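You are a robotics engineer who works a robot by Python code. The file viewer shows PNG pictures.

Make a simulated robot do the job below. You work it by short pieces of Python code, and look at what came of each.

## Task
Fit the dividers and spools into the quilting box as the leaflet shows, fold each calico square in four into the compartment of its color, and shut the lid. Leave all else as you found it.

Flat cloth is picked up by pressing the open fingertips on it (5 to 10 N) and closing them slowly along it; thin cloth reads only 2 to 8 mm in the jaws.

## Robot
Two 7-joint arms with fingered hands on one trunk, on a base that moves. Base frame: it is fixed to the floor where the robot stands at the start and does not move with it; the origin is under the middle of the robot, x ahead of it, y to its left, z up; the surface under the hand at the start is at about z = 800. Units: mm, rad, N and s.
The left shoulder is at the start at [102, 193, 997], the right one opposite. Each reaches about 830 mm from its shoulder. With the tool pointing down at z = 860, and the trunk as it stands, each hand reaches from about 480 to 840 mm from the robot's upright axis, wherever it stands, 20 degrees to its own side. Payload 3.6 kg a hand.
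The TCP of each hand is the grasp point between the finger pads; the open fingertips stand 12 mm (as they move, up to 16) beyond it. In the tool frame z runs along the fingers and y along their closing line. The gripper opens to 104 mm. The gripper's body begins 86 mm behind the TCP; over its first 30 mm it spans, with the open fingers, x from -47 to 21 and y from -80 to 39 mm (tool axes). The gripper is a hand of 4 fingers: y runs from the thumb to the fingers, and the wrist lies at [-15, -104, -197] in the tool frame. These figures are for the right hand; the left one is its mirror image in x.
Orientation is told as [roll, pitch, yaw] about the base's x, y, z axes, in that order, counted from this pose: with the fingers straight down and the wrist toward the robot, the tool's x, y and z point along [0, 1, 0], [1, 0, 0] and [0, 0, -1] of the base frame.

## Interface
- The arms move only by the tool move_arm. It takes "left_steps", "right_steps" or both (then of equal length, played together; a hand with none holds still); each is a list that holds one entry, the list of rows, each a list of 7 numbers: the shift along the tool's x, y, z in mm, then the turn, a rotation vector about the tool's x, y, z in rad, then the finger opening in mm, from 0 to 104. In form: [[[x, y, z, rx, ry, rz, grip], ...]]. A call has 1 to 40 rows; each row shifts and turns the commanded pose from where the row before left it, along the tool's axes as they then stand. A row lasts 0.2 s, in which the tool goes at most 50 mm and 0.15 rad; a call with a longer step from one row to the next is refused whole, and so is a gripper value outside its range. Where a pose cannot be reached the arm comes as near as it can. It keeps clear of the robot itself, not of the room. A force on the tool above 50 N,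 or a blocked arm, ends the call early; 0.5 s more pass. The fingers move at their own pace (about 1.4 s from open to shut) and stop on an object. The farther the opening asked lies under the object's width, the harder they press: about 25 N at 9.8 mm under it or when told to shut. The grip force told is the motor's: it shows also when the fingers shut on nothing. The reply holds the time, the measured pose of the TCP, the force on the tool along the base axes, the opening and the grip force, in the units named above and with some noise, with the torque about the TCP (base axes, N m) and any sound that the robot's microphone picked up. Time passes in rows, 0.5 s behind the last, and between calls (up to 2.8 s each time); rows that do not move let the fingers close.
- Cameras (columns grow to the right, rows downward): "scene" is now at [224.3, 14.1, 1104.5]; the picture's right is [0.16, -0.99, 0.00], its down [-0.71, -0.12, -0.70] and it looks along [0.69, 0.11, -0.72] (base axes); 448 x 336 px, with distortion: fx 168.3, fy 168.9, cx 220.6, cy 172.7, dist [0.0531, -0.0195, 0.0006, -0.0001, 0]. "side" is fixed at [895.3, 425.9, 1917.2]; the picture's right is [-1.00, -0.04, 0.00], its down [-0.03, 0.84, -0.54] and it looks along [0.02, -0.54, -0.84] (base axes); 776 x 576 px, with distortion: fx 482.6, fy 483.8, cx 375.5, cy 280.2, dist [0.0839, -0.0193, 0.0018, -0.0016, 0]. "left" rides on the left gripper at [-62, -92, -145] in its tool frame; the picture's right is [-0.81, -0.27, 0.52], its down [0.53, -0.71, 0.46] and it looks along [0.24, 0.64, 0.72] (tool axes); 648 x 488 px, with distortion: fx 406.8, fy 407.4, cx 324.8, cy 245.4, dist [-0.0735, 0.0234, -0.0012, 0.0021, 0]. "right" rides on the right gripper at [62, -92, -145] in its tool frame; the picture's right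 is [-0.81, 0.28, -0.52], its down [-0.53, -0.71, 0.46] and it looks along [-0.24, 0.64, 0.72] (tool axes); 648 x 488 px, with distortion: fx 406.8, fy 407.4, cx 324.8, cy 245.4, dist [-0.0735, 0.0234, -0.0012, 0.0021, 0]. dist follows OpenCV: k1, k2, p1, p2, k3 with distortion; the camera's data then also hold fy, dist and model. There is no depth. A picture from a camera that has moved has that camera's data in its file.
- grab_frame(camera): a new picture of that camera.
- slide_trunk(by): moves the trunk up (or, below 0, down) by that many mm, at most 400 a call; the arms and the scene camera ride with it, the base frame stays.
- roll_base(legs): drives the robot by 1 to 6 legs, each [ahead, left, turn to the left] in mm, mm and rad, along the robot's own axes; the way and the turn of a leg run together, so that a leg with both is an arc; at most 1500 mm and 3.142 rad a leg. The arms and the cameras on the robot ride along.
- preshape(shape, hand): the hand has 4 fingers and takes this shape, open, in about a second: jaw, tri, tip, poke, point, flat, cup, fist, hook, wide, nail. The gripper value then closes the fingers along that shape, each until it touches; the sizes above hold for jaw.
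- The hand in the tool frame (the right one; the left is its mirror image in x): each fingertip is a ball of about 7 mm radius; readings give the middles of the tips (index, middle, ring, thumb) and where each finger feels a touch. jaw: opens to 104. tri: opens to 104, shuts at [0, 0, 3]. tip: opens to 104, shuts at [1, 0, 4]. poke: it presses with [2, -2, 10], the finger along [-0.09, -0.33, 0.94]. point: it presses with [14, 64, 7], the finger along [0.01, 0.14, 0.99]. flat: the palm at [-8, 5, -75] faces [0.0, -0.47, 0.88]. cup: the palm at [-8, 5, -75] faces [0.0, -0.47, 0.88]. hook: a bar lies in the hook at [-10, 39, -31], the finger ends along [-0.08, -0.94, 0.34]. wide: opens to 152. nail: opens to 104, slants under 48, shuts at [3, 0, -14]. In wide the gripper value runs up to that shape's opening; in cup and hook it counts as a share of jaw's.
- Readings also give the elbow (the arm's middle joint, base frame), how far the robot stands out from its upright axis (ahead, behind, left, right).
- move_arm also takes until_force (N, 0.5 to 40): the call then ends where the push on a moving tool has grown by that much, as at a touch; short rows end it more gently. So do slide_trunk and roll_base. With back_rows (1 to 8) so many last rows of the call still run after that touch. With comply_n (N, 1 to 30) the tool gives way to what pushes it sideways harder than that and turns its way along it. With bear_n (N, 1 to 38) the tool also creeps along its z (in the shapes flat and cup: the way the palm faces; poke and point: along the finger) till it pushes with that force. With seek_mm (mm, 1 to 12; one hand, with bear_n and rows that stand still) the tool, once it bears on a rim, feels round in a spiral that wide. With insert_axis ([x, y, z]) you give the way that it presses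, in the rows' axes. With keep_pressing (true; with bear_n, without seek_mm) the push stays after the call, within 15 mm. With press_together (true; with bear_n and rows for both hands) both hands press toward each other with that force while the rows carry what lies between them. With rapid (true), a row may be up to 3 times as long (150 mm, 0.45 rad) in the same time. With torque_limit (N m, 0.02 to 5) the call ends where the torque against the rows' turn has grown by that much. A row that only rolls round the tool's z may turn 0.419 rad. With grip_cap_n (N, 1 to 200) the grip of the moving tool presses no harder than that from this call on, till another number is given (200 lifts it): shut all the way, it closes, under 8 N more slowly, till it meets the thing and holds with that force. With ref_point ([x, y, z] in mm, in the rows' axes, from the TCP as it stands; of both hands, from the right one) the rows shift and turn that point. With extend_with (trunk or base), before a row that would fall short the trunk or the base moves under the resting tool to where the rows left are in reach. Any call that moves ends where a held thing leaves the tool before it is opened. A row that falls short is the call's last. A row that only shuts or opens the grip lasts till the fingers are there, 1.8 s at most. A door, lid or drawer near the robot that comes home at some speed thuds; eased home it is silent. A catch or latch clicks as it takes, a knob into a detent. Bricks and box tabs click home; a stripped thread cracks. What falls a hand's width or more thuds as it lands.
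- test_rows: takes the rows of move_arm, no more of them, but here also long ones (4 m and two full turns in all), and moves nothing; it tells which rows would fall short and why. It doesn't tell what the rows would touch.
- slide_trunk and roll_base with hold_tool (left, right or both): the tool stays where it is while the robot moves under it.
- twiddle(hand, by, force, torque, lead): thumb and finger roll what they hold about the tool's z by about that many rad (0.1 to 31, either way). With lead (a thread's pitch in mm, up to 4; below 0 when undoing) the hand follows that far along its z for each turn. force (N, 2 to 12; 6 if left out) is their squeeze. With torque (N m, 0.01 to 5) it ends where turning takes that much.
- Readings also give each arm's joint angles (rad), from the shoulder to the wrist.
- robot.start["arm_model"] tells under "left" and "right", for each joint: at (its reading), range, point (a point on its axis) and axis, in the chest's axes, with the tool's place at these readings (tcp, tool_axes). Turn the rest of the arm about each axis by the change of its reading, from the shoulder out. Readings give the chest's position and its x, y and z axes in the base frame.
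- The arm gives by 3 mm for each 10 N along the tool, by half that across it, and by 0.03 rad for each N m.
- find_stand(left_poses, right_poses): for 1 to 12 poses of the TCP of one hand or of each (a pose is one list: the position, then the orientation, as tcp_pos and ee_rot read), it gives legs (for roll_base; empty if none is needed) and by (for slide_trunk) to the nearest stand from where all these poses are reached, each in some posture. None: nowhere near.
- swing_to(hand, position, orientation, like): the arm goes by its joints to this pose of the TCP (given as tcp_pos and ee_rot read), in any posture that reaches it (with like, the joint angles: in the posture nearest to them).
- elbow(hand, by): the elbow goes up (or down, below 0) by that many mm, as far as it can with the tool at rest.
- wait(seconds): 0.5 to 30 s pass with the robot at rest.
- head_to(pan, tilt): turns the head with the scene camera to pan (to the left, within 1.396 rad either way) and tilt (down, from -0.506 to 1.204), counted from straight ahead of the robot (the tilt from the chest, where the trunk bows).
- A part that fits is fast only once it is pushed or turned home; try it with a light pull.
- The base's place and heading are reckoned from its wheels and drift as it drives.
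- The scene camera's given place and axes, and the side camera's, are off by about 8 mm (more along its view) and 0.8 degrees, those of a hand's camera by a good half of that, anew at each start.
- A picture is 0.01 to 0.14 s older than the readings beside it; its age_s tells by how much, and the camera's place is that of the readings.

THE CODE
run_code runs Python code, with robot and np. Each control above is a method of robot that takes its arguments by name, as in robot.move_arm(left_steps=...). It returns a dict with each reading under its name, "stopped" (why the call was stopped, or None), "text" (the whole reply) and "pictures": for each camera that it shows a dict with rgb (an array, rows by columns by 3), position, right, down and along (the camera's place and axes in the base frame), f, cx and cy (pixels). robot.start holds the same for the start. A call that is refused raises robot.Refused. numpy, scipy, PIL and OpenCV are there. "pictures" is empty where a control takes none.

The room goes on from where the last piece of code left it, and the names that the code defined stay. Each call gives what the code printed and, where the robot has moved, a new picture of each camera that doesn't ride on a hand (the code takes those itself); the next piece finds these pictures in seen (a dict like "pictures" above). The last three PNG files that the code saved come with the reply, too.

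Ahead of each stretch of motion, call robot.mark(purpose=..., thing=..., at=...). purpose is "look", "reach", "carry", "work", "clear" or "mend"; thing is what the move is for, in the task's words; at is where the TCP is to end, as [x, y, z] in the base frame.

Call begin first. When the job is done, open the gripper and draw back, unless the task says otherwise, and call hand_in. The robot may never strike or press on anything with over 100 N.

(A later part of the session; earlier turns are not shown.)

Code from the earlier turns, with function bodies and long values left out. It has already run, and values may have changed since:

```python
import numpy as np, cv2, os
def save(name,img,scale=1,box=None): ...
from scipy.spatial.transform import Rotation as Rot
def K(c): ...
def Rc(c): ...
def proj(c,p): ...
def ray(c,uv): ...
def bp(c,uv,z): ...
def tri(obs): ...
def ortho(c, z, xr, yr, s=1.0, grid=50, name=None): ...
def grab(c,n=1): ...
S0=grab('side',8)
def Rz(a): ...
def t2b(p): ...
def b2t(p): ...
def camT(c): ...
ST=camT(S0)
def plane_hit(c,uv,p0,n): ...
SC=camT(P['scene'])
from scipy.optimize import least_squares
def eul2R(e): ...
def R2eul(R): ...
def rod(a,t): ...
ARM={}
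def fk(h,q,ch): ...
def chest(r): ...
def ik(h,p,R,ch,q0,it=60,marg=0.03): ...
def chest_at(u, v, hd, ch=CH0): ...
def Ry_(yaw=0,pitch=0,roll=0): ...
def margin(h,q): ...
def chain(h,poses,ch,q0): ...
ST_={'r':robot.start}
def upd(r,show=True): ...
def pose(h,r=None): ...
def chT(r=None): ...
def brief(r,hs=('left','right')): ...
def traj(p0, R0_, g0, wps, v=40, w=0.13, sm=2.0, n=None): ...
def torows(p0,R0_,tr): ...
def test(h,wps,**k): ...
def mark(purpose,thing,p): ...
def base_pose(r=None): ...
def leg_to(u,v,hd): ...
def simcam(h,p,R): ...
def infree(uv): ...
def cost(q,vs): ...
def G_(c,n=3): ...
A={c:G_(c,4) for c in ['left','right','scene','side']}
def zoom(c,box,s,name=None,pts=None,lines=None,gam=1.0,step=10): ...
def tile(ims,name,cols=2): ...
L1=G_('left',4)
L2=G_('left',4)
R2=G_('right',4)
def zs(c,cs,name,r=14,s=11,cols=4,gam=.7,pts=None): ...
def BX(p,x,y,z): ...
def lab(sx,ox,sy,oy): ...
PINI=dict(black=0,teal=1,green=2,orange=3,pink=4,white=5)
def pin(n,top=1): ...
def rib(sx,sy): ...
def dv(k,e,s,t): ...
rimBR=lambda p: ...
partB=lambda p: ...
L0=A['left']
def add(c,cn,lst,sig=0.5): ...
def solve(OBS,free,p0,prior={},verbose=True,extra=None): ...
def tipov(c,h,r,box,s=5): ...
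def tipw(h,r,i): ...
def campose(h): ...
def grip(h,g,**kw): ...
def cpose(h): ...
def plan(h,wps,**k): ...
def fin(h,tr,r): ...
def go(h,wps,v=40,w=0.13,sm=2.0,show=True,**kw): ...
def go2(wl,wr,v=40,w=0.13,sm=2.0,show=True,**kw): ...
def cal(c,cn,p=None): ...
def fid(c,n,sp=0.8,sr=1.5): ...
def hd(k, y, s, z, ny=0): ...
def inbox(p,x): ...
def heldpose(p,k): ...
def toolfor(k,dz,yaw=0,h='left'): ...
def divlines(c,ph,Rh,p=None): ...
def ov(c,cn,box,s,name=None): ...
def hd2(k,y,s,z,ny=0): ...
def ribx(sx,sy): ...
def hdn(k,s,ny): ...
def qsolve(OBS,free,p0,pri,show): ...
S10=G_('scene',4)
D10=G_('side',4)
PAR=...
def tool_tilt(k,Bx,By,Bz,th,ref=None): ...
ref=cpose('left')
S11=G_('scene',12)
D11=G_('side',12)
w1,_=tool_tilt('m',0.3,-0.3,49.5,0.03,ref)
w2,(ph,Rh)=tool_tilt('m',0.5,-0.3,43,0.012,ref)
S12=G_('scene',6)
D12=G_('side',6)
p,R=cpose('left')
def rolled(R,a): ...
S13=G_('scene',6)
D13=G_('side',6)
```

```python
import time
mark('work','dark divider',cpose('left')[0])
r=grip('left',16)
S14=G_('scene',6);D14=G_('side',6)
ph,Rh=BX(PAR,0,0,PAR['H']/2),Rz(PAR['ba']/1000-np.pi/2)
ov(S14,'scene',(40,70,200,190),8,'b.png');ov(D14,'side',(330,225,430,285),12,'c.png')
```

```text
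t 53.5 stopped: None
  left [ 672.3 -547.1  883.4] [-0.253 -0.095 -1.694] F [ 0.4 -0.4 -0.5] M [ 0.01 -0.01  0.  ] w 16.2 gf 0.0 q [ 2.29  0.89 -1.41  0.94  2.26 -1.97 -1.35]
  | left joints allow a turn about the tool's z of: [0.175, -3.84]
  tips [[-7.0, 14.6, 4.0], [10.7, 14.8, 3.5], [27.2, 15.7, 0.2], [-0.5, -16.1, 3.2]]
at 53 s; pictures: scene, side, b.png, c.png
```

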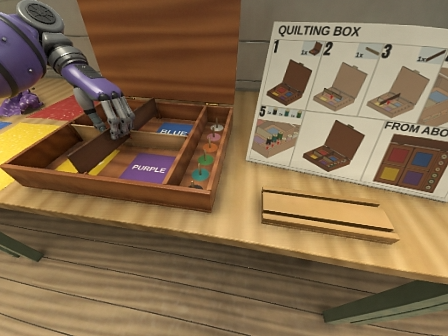

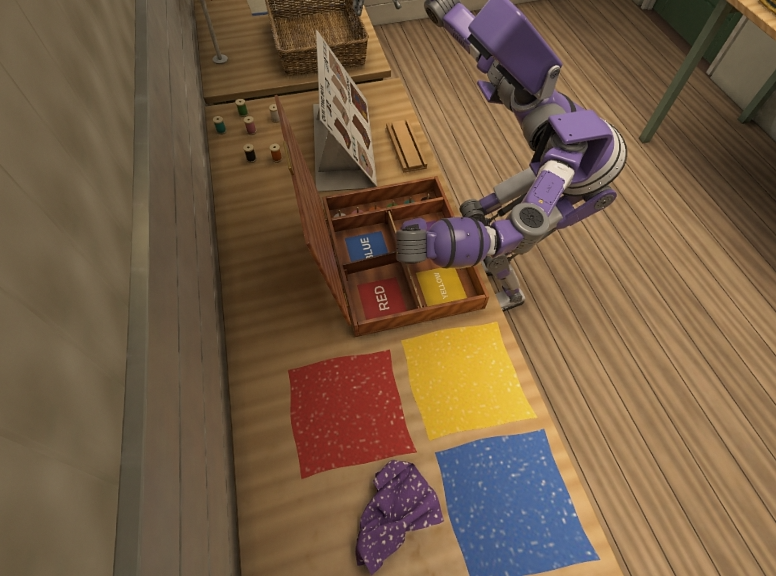

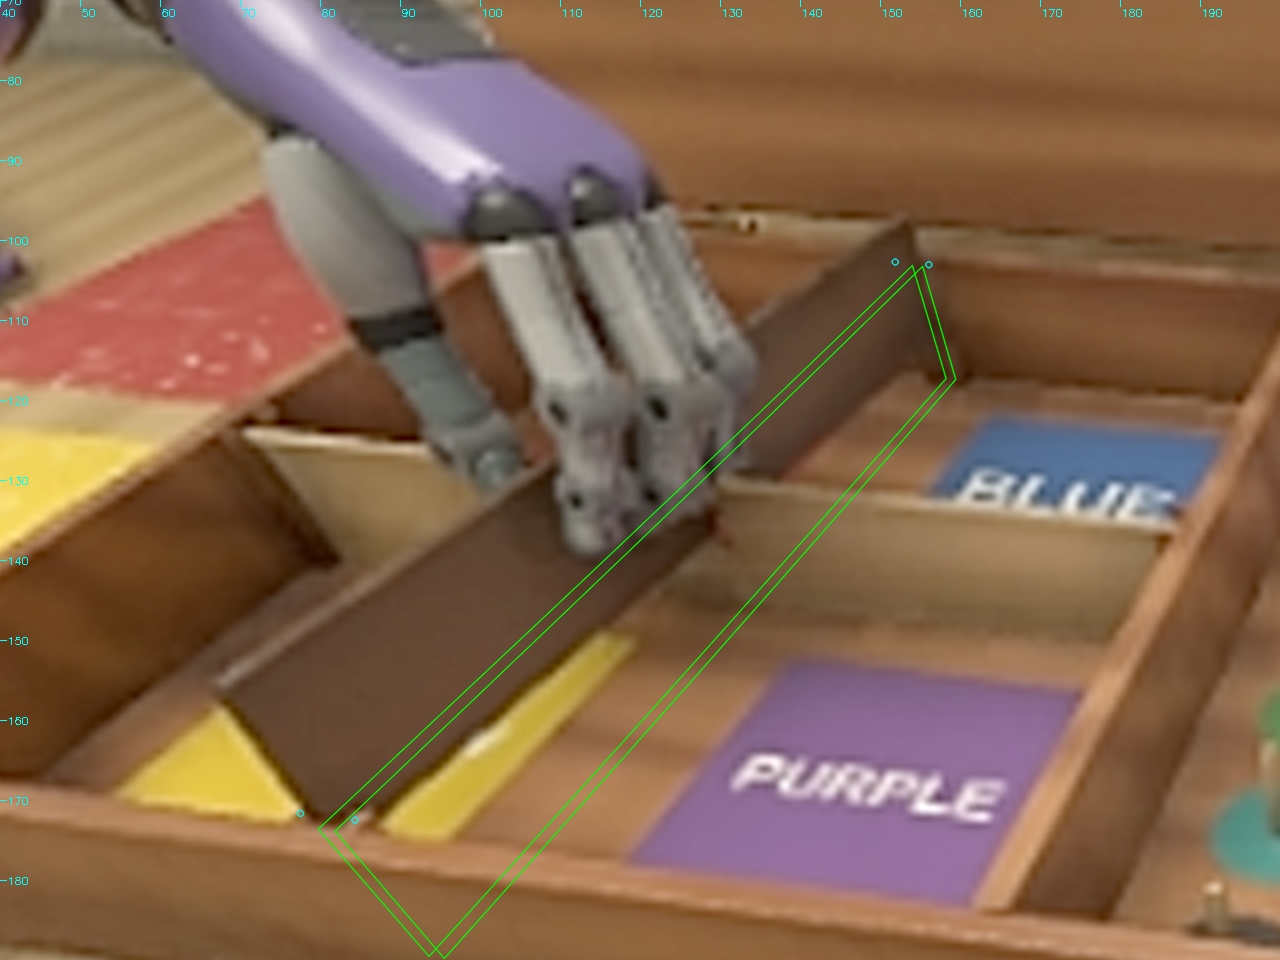

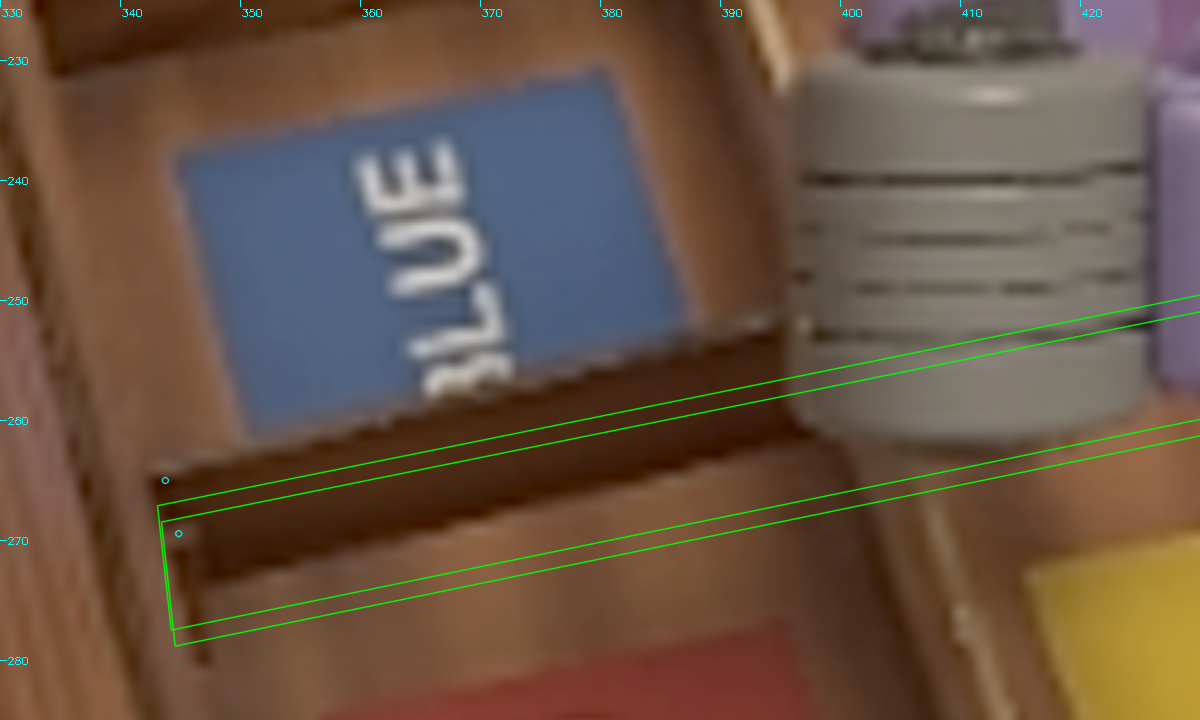

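```python
Rn=eul2R([0,-0.085,-1.69])
wps=[((603,-548.6,887),Rn,20)]
test('left',wps+[((602,-548.6,846),Rn,20)])
mark('mend','dark divider',(602,-548.6,846))
go('left',wps,v=20,w=0.08)
r=grip('left',0)
p,R=cpose('left')
r=go('left',[(p+[-0.8,0,-22],None,None,4),(p+[-1,0,-47],None,None,5)],sm=1,until_force=14)
S15=G_('scene',6);D15=G_('side',6);L15=G_('left',3)
ov(S15,'scene',(40,70,200,190),8,'b.png');ov(D15,'side',(330,225,430,285),12,'c.png');ov(L15,'left',(0,0,648,488),2,'a.png')
```

```text
5 rows: every row is in reach
left fingertips at the last pose, as now bent (base frame): [[722.0, -383.0, 842.0], [740.0, -380.0, 842.0], [757.0, -378.0, 846.0], [725.0, -351.0, 841.0]]
t 55.1 stopped: None
  left [ 603.7 -548.6  888.4] [-0.006 -0.085 -1.695] F [-0.4  0.1  0.5] M [-0.02  0.02  0.04] w 19.8 gf 0.0 q [ 2.22  1.3  -1.29  1.58  2.3  -1.68 -1.3 ]
  | left joints allow a turn about the tool's z of: [1.745, -4.014]
t 56.4 stopped: None
  left [ 603.7 -548.5  888.1] [-0.001 -0.081 -1.697] F [ 0.4 -0.3  0.2] M [-0.03 -0.04 -0.04] w 0.0 gf 24.7 q [ 2.22  1.3  -1.29  1.58  2.29 -1.68 -1.3 ]
  | left_touch: [[-6.3, 2.5, 4.3], [9.5, 0.1, 2.1], [26.6, -2.4, 0.8], [0.1, -3.6, 2.4]]
  | left joints allow a turn about the tool's z of: [1.745, -4.014]
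  tips [[-6.3, 5.9, 4.1], [10.8, 5.7, 4.0], [28.0, 3.3, 2.0], [0.0, -8.8, 3.8]]
  (cmd reset; off by [-1.8 -0.7  5.8] )
t 59.0 stopped: None
  left [ 600.2 -549.3  845.8] [ 0.006 -0.082 -1.698] F [-1.  -2.4 12.7] M [ 0.03 -0.15 -0.17] w 0.0 gf 24.9 q [ 2.12  1.33 -1.31  1.61  2.27 -1.59 -1.38]
  | left_touch: [[-5.3, 2.0, 2.4], [10.0, 0.1, 2.7], [27.1, -1.7, 0.3], [-0.4, -4.5, 2.1]]
  | left joints allow a turn about the tool's z of: [1.92, -4.014]
at 59 s; pictures: scene, side, b.png, c.png, a.png
```

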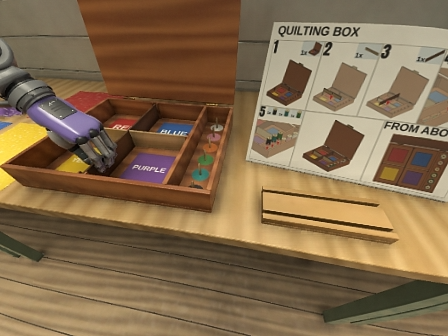

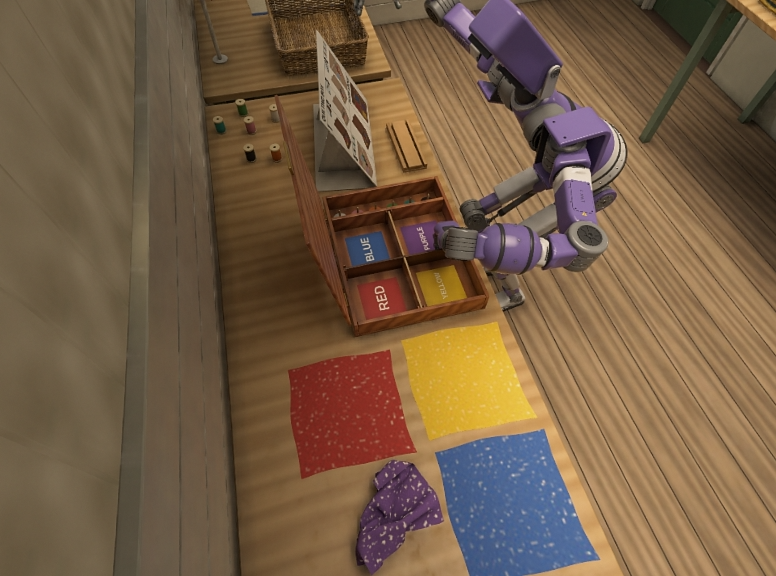

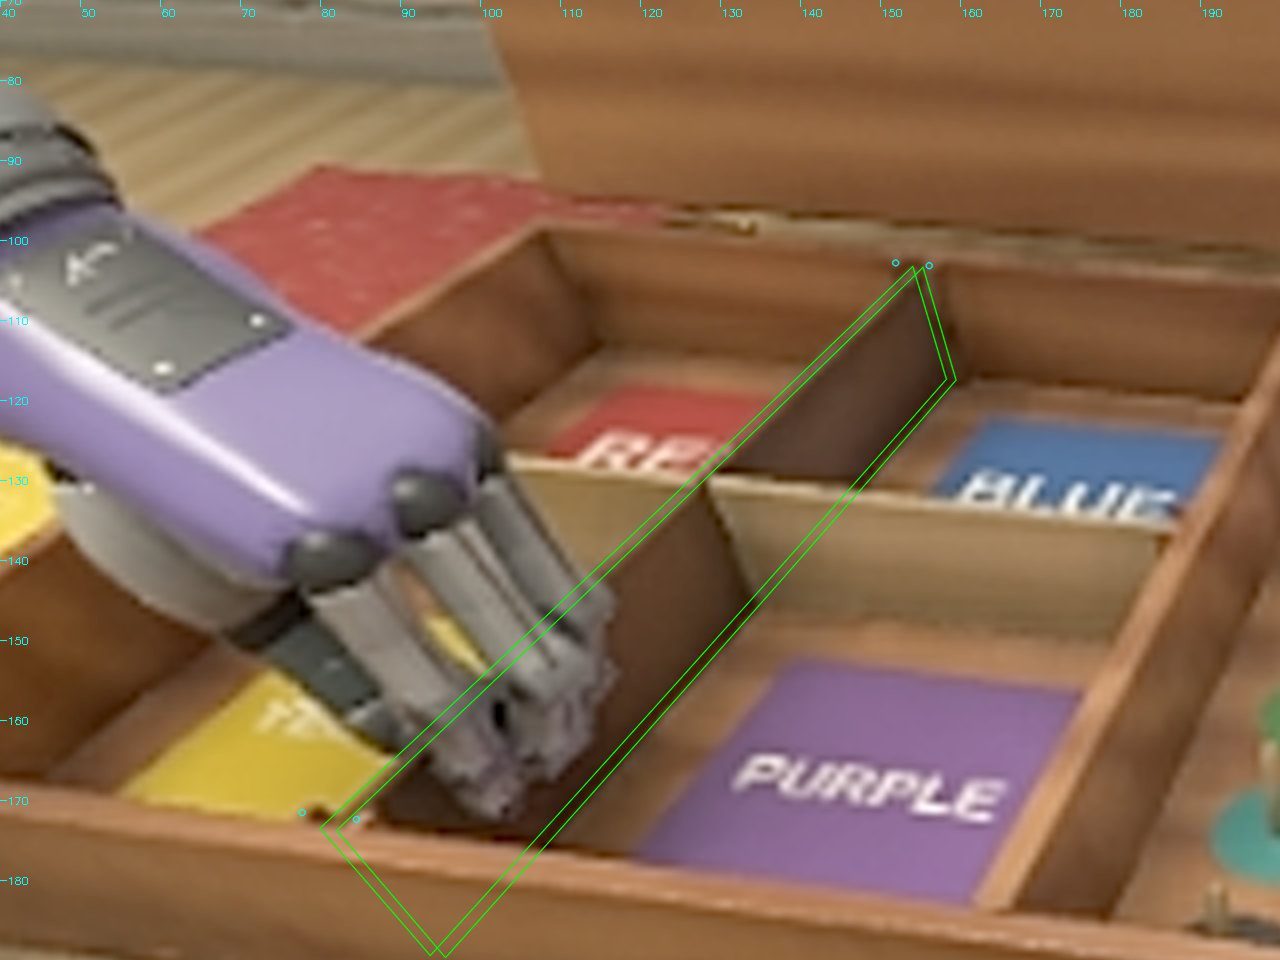

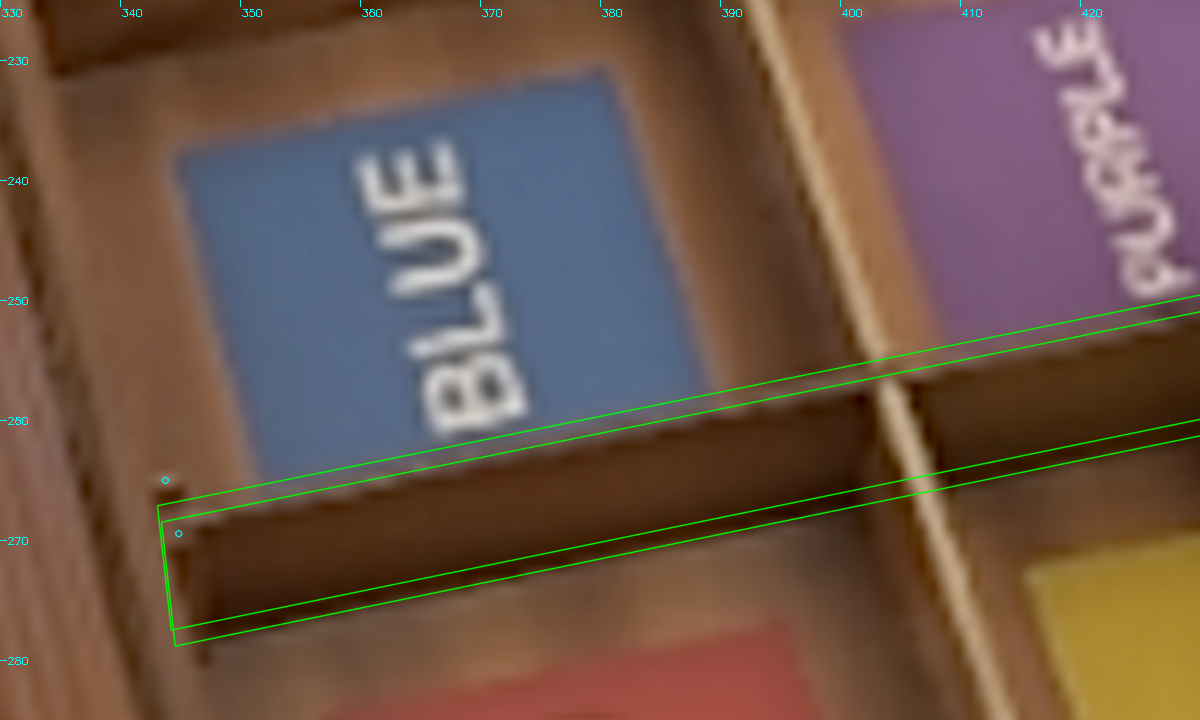

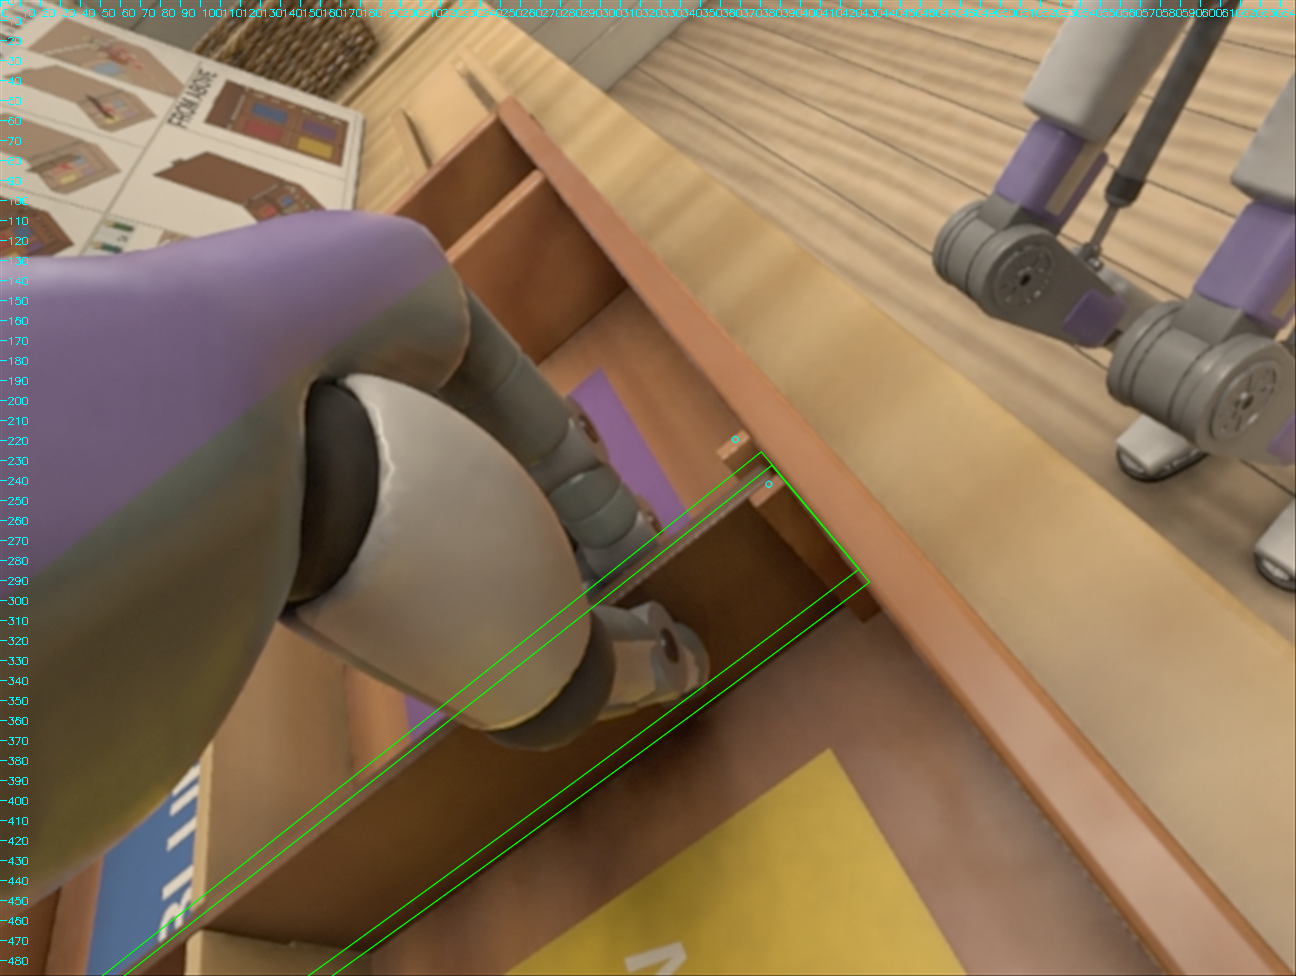

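```python
cS=cal(ST,'side');cR=cal(R2,'right');cC=cal(A['scene'],'scene')
print('leaf TL',tri([(cS,(319.6,120.1)),(cR,(12,18)),(cC,(273.7,22.4))]))
print('leaf BL',tri([(cS,(376.6,185.1)),(cal(L1,'left'),(469.2,236.5)),(cC,(245.7,160.5))]))
print('leaf BR',tri([(cS,(367.1,99.6)),(cal(L2,'left'),(633.8,43.5))]))
print('teal',tri([(cS,(217.4,118.6)),(cR,(360.7,113.2))]),'green',tri([(cS,(239.7,101.2)),(cR,(394.8,152.7))]))
SPX=dict(black=(247.9,147.1),orange=(274.2,146.8),pink=(248.2,119.2),teal=(217.4,118.6),green=(239.7,101.2),white=(273.3,106.8))
for z in (852,858): print(z,{k:bp(cS,[v],z)[0].round(0).tolist() for k,v in SPX.items()})
print('lid BR',tri([(cal(L0,'left'),(511.7,67)),(cal(L1,'left'),(319,117))]))
print('lid TL',plane_hit(cS,[(307.3,242.8)],(0,-549+174,0),(0,1,0)),'TR',plane_hit(cS,[(275.8,94.8)],(0,-549-259,0),(0,1,0)))
print('table z from divider rack / box bottom',tri([(cal(L1,'left'),(521,469)),(cC,(211,212))]))
print('wall',bp(cS,[(206,107),(212,200),(225,350),(238,560)],806))
print('edge',bp(cS,[(401,80),(450,190),(500,300),(610,550)],806))
print('stand',bp(cS,[(316.6,189.6),(313,104)],809))
zoom(R2,(330,90,430,180),12,'a.png',gam=.7)
zoom(S0,(255,0,400,110),9,'b.png',gam=.7)
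print(ST_['r']['trunk travel left (down, up)'],ST_['r']['chest position'],ST_['r']['stands out'],base_pose())
```

```text
leaf TL (array([ 872.861, -889.497, 1065.401]), array([0.7, 0.7, 1. ]))
leaf BL (array([ 722.997, -867.406,  807.828]), array([2. , 1.7, 1.6]))
leaf BR (array([  659.412, -1280.039,   808.02 ]), array([0.1, 0.1]))
teal (array([ 1174.112, -1242.693,   849.574]), array([0.1, 0.1])) green (array([ 1094.611, -1315.604,   849.317]), array([0.5, 0.5]))
852 {'black': [1091.0, -1082.0, 852.0], 'orange': [1010.0, -1065.0, 852.0], 'pink': [1076.0, -1214.0, 852.0], 'teal': [1174.0, -1240.0, 852.0], 'green': [1095.0, -1313.0, 852.0], 'white': [988.0, -1259.0, 852.0]}
858 {'black': [1090.0, -1075.0, 858.0], 'orange': [1010.0, -1058.0, 858.0], 'pink': [1076.0, -1207.0, 858.0], 'teal': [1173.0, -1232.0, 858.0], 'green': [1094.0, -1304.0, 858.0], 'white': [988.0, -1250.0, 858.0]}
lid BR (array([ 910.719, -807.746,  872.316]), array([0.2, 0.2]))
lid TL [[ 969.982 -375.    1215.301]] TR [[ 970.996 -808.    1214.471]]
table z from divider rack / box bottom (array([ 551.99 , -809.256,  808.151]), array([0., 0.]))
wall [[ 1216.394 -1370.995   806.   ]
 [ 1223.907  -928.106   806.   ]
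 [ 1220.086  -415.642   806.   ]
 [ 1219.357    38.858   806.   ]]
edge [[  512.427 -1360.69    806.   ]
 [  507.226  -796.532   806.   ]
 [  503.389  -388.564   806.   ]
 [  510.453   188.828   806.   ]]
stand [[  908.964  -894.321   809.   ]
 [  850.95  -1300.008   809.   ]]
[-223.0, 313.0] [466.2, -780.6, 1007.9] [542.0, 295.0, 568.0, 560.0] (np.float64(153.1982597236851), np.float64(-880.4264382772898), 0.01899999999999996)
at 59 s; pictures: a.png, b.png
```

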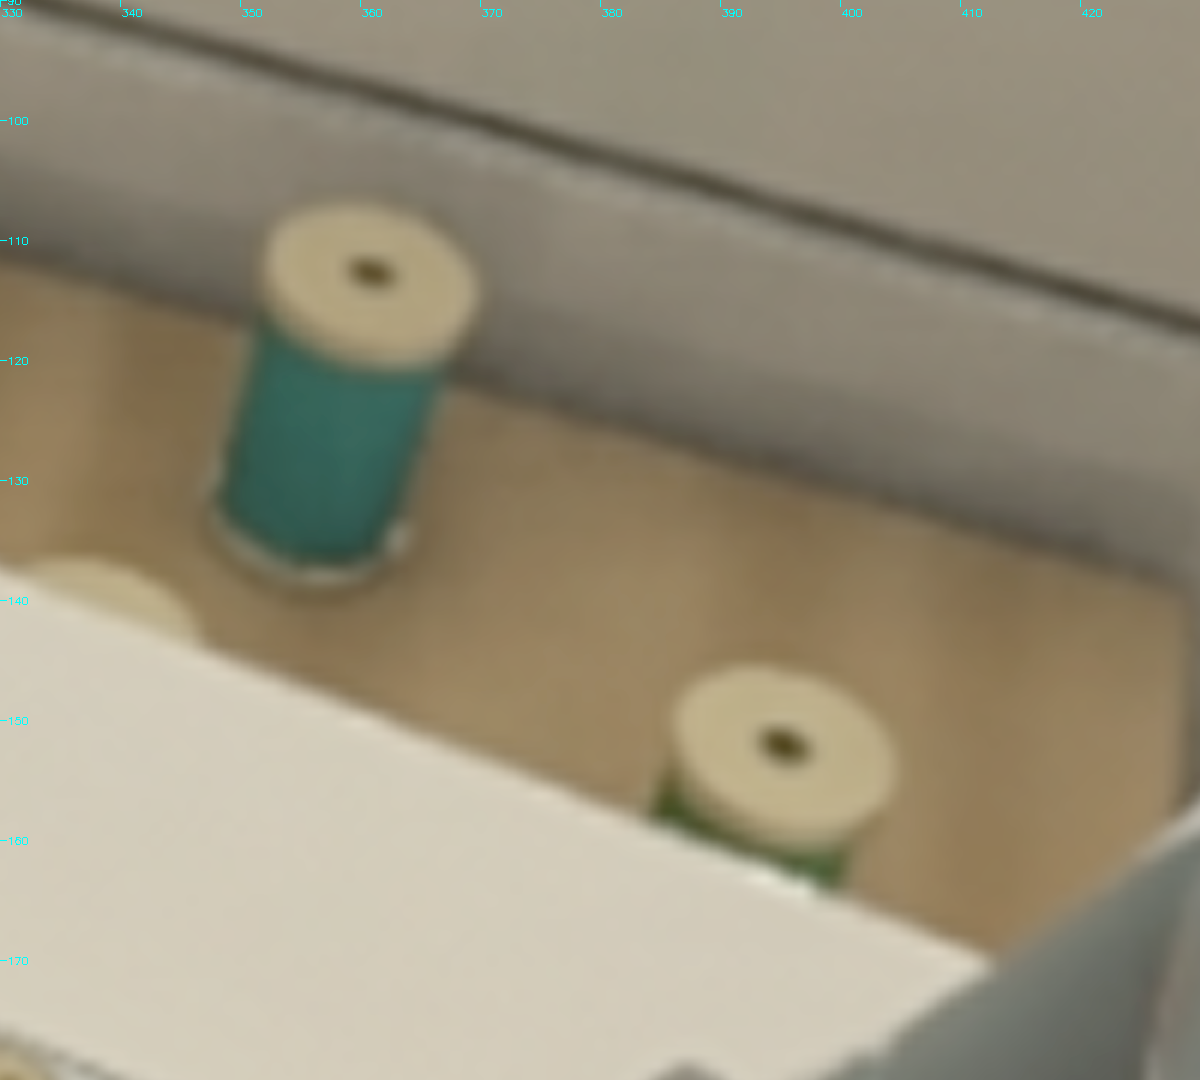

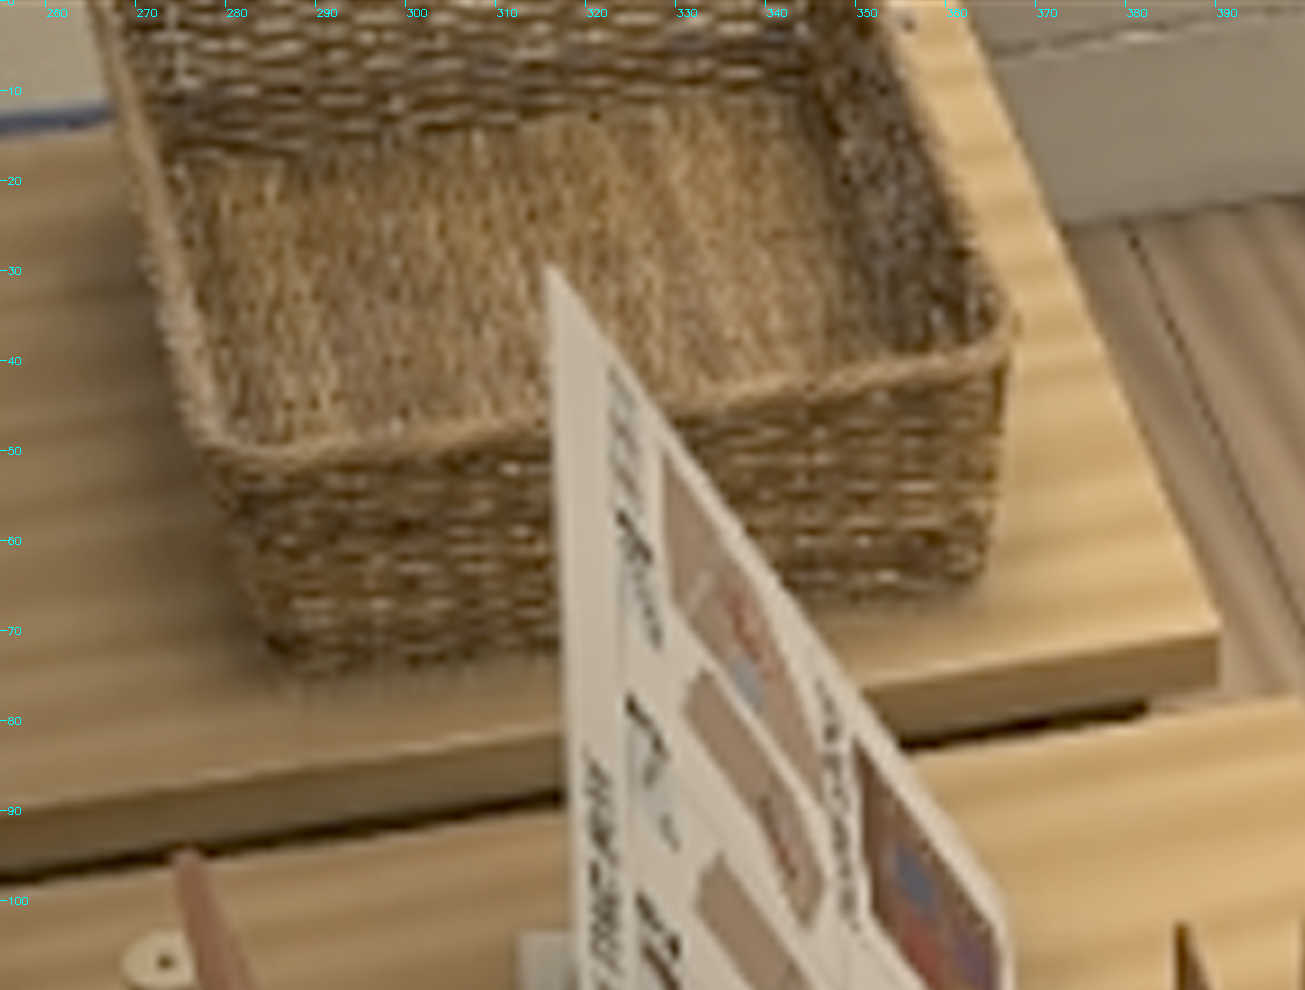

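```python
SP=dict(black=(1091,-1084),orange=(1010,-1067),pink=(1076,-1216),teal=(1174,-1242),green=(1095,-1315),white=(988,-1261))
ZT=806.
PINS={k:pin(k,0)(PAR) for k in PINI};print({k:v.round(1).tolist() for k,v in PINS.items()})
def obox(c,ax,half): return (np.array(c,float),np.array(ax,float),np.array(half,float))
def rect(p0,p1,p2,t):  # p0 corner, p1,p2 neighbours
    p0,p1,p2=map(lambda x:np.array(x,float),(p0,p1,p2));a=p1-p0;b=p2-p0;la=np.linalg.norm(a);a/=la;b=b-a*(a@b);lb=np.linalg.norm(b);b/=lb
    return obox(p0+a*la/2+b*lb/2,[a,b,np.cross(a,b)],[la/2,lb/2,t])
def aabb(lo,hi): lo=np.array(lo,float);hi=np.array(hi,float);return obox((lo+hi)/2,np.eye(3),(hi-lo)/2)
ENV0=dict(leaf=rect((724,-867,806),(660,-1280,806),(874,-889,1065),3),
 wedge=rect((885,-920,806),(828,-1280,806),(850,-915,1020),3),
 lid=rect((914,-375,872),(915,-808,872),(975,-375,1218),6),
 wall=aabb((1217,-3000,0),(1400,1000,2500)),table=aabb((505,-1370,770),(1217,300,806)),
 basket=aabb((560,-1950,800),(960,-1440,990)),table2=aabb((500,-2500,770),(1217,-1390,860)),
 box=aabb((552,-809,806),(901,-374,868)))
ENV=dict(ENV0)
def sdf(o,P_):
    q=np.abs((P_-o[0])@o[1].T)-o[2]
    return np.linalg.norm(np.maximum(q,0),axis=-1)+np.minimum(q.max(-1),0)
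HS=np.array([[14,30,-28,24],[12,25,-62,32],[12,-5,-88,36],[12,-38,-118,38],[15,-68,-155,42],[0,-35,-25,13],[-5,-45,-60,22],[-62,-92,-145,28],[-35,-90,-165,15]],float)
def spheres(h,q,ch):
    t,R,pts,_=fk(h,q,ch);hs=HS.copy()
    if h=='right': hs[:,0]*=-1
    W=pts[5];E=pts[3];S=pts[1]
    c=[hs[:,:3]@R.T+t,np.linspace(W,E,8),np.linspace(E,S,6)[1:]]
    r=[hs[:,3],np.array([54,50,50,55,56,56,52,58]),np.array([48,44,44,48,55])]
    return np.concatenate(c),np.concatenate(r),t,R,pts
def clear(h,q,ch,skip=(),det=False):
    c,r,t,R,pts=spheres(h,q,ch)
    d={k:(sdf(o,c)-r) for k,o in ENV.items() if k not in skip}
    body=np.array([ch[0]+ch[1]@np.array(x) for x in [(25,0,185),(0,0,-20),(0,0,-150),(0,0,-270)]]);br=np.array([135,120,120,120])
    d['self']=(np.linalg.norm(c[:17,None]-body[None],axis=2)-br-r[:17,None]).min(1)
    if det: return {k:(int(v.min()),int(v.argmin())) for k,v in d.items() if v.min()<60}
    return np.concatenate(list(d.values()))
def trunk_guess(s):
    b=0.6645*(1-s/313.);return (np.array([86*(1-s/313.),0,1008+s]),Rot.from_euler('y',b).as_matrix())
TRUNK=trunk_guess
def bestpose(h,p,ch,seeds,skip=(),tiltw=1.0,want=45,fixtilt=None):
    m=ARM[h];best=None
    def res(q):
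        t,R,pts,_=fk(h,q,ch);e=R2eul(R);d=clear(h,q,ch,skip)
        tl=np.array([e[0]*1.0,e[1]*1.5])*tiltw*3 if fixtilt is None else (e[:2]-fixtilt)*100
        mg=np.minimum(q-m['lo'],m['hi']-q)
        return np.r_[(t-p)/1.,tl,np.maximum(want-d,0)/15,np.maximum(0.2-mg,0)*10,max(0,0.45-q[3])*8]
    for q0 in seeds:
        s=least_squares(res,np.clip(q0,m['lo']+.05,m['hi']-.05),bounds=(m['lo']+.01,m['hi']-.01),max_nfev=60)
        if best is None or s.cost<best.cost: best=s
    return best.x,best.cost
SEEDS=[np.array([2.0,0.6,-1.5,1.0,1.5,-1.0,0.7]),np.array([2.0,0.3,-1.5,1.0,2.2,-1.2,-0.5]),np.array([2.0,0.5,-1.5,1.0,0.6,-1.2,2.0])]
t0=time.time()
for s_ in (120,200,280):
  for u,v in [(410,-1200)]:
    ch=chest_at(u,v,0,TRUNK(s_));print('trunk',s_,u,v)
    for k,xy in SP.items():
        q,c=bestpose('left',np.array([*xy,846.]),ch,SEEDS,skip=('table',));t,R,_,_=fk('left',q,ch)
        print('  ',k,round(c,2),R2eul(R).round(2),q.round(2),clear('left',q,ch,('table',),True))
print(time.time()-t0)
```

```text
{'black': [592.3, -762.2, 814.6], 'teal': [646.2, -762.1, 814.6], 'green': [700.2, -761.9, 814.6], 'orange': [754.1, -761.8, 814.6], 'pink': [808.1, -761.6, 814.6], 'white': [862.1, -761.5, 814.6]}
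trunk 120 410 -1200
   black 4.17 [0.04 0.18 0.28] [ 2.25  0.14 -2.48  1.02  1.85 -0.81  1.1 ] {'leaf': (17, 13)}
   orange 3.1 [0.05 0.25 1.39] [ 2.32  0.15 -2.46  1.2   1.95 -1.25  2.18] {'leaf': (24, 13)}
   pink 4.32 [ 0.03  0.13 -0.29] [ 2.25 -0.04 -2.48  1.    2.02 -0.61  0.64] {'leaf': (16, 13)}
   teal 35.44 [ 0.78  0.05 -1.3 ] [ 2.07 -0.12 -2.56  0.72  2.3  -0.13 -0.88] {'leaf': (-28, 14), 'wedge': (19, 14), 'wall': (20, 0)}
   green 13.84 [-0.04 -0.09 -0.41] [ 2.18 -0.22 -2.53  0.85  2.   -0.37  0.7 ] {'leaf': (-2, 13), 'wedge': (44, 13), 'table2': (55, 0)}
   white 2.95 [ 0.05  0.26 -1.16] [ 2.32 -0.06 -2.45  1.16  2.52 -0.62 -0.48] {'leaf': (24, 12)}
trunk 200 410 -1200
   black 4.36 [0.03 0.12 0.09] [ 1.85  0.12 -2.46  0.81  1.79 -0.62  0.89] {'leaf': (15, 13)}
   orange 2.56 [0.05 0.27 1.23] [ 1.91  0.12 -2.43  0.98  1.84 -1.14  2.  ] {'leaf': (24, 12)}
   pink 5.92 [ 0.02  0.06 -0.29] [ 1.83 -0.08 -2.47  0.77  1.9  -0.49  0.64] {'leaf': (10, 13), 'wedge': (59, 13)}
   teal 95.51 [ 0.89 -0.24 -1.14] [ 1.41 -0.19 -1.96  0.23 -1.12 -0.1   1.98] {'leaf': (-42, 14), 'wedge': (-33, 13), 'wall': (26, 0)}
   green 27.17 [-0.01 -0.2  -0.43] [ 1.71 -0.25 -2.52  0.57  1.73 -0.25  0.77] {'leaf': (-23, 13), 'wedge': (24, 13), 'table2': (56, 0)}
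   white 3.09 [ 0.05  0.24 -1.05] [ 1.9  -0.09 -2.44  0.93  2.4  -0.59 -0.42] {'leaf': (21, 12)}
trunk 280 410 -1200
   black 14.34 [-0.01 -0.03  0.05] [ 1.39  0.04 -2.44  0.48  1.67 -0.39  0.89] {'leaf': (-9, 12), 'wedge': (37, 12)}
   orange 4.0 [0.06 0.31 0.37] [ 1.51  0.11 -2.42  0.74  1.8  -0.77  1.08] {'leaf': (18, 12)}
   pink 23.43 [-0.06 -0.11 -0.16] [ 1.34 -0.15 -2.45  0.43  1.59 -0.3   0.93] {'leaf': (-21, 12), 'wedge': (25, 12)}
   teal 1975.95 [ 1.08  0.06 -1.35] [ 1.1  -0.17 -1.58  0.19  0.83  0.08 -0.79] {'leaf': (-50, 12), 'wedge': (-20, 12)}
   green 304.44 [-0.37 -0.42  0.03] [ 1.05 -0.28 -1.46  0.19 -0.57 -0.23  2.23] {'leaf': (-55, 12), 'wedge': (-34, 12)}
   white 7.26 [ 0.04  0.19 -0.7 ] [ 1.46 -0.17 -2.44  0.61  2.17 -0.52 -0.02] {'leaf': (7, 12), 'wedge': (55, 12)}
20.576385021209717
at 59 s; pictures: none, as the robot has not moved
```

```python
c0=cal(SC,'scene')
print('feet start',bp(c0,[(135,277),(158,274),(420,240)],0))
print('feet A',bp(cC,[(326,320),(352,322),(39,259),(18,256)],0))
print('leg tops at z=770',bp(c0,[(45,190),(87,198)],770))
cL=cal(L15,'left');cD=cal(D15,'side')
print('R knee',tri([(cL,(510,135)),(cD,(470,212))]))
print('basket',plane_hit(cS,[(367,36),(279,50)],(0,-1450,0),(0,1,0)),bp(cS,[(362,66),(287,74)],850))
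print('table2 corner',plane_hit(cS,[(390,70),(390,76)],(510,0,0),(1,0,0)))
zoom(D15,(440,0,700,330),4,'a.png',gam=.7,step=20)
zoom(A['scene'],(0,170,448,336),3.5,'b.png',gam=.5,step=20)
```

```text
feet start [[  540.578   410.57      0.   ]
 [  538.401   284.009     0.   ]
 [  543.96  -1365.867     0.   ]]
feet A [[  546.435 -1343.675     0.   ]
 [  560.777 -1464.434     0.   ]
 [  550.113   289.167     0.   ]
 [  542.739   432.77      0.   ]]
leg tops at z=770 [[542.953 358.266 770.   ]
 [503.582 245.306 770.   ]]
R knee (array([  213.894, -1149.998,   232.824]), array([7.5, 7.5]))
basket [[  617.378 -1450.      933.359]
 [  928.929 -1450.      926.952]] [[  646.89  -1411.663   850.   ]
 [  917.578 -1428.192   850.   ]]
table2 corner [[  510.    -1528.152   737.174]
 [  510.    -1526.309   712.391]]
at 59 s; pictures: a.png, b.png
```

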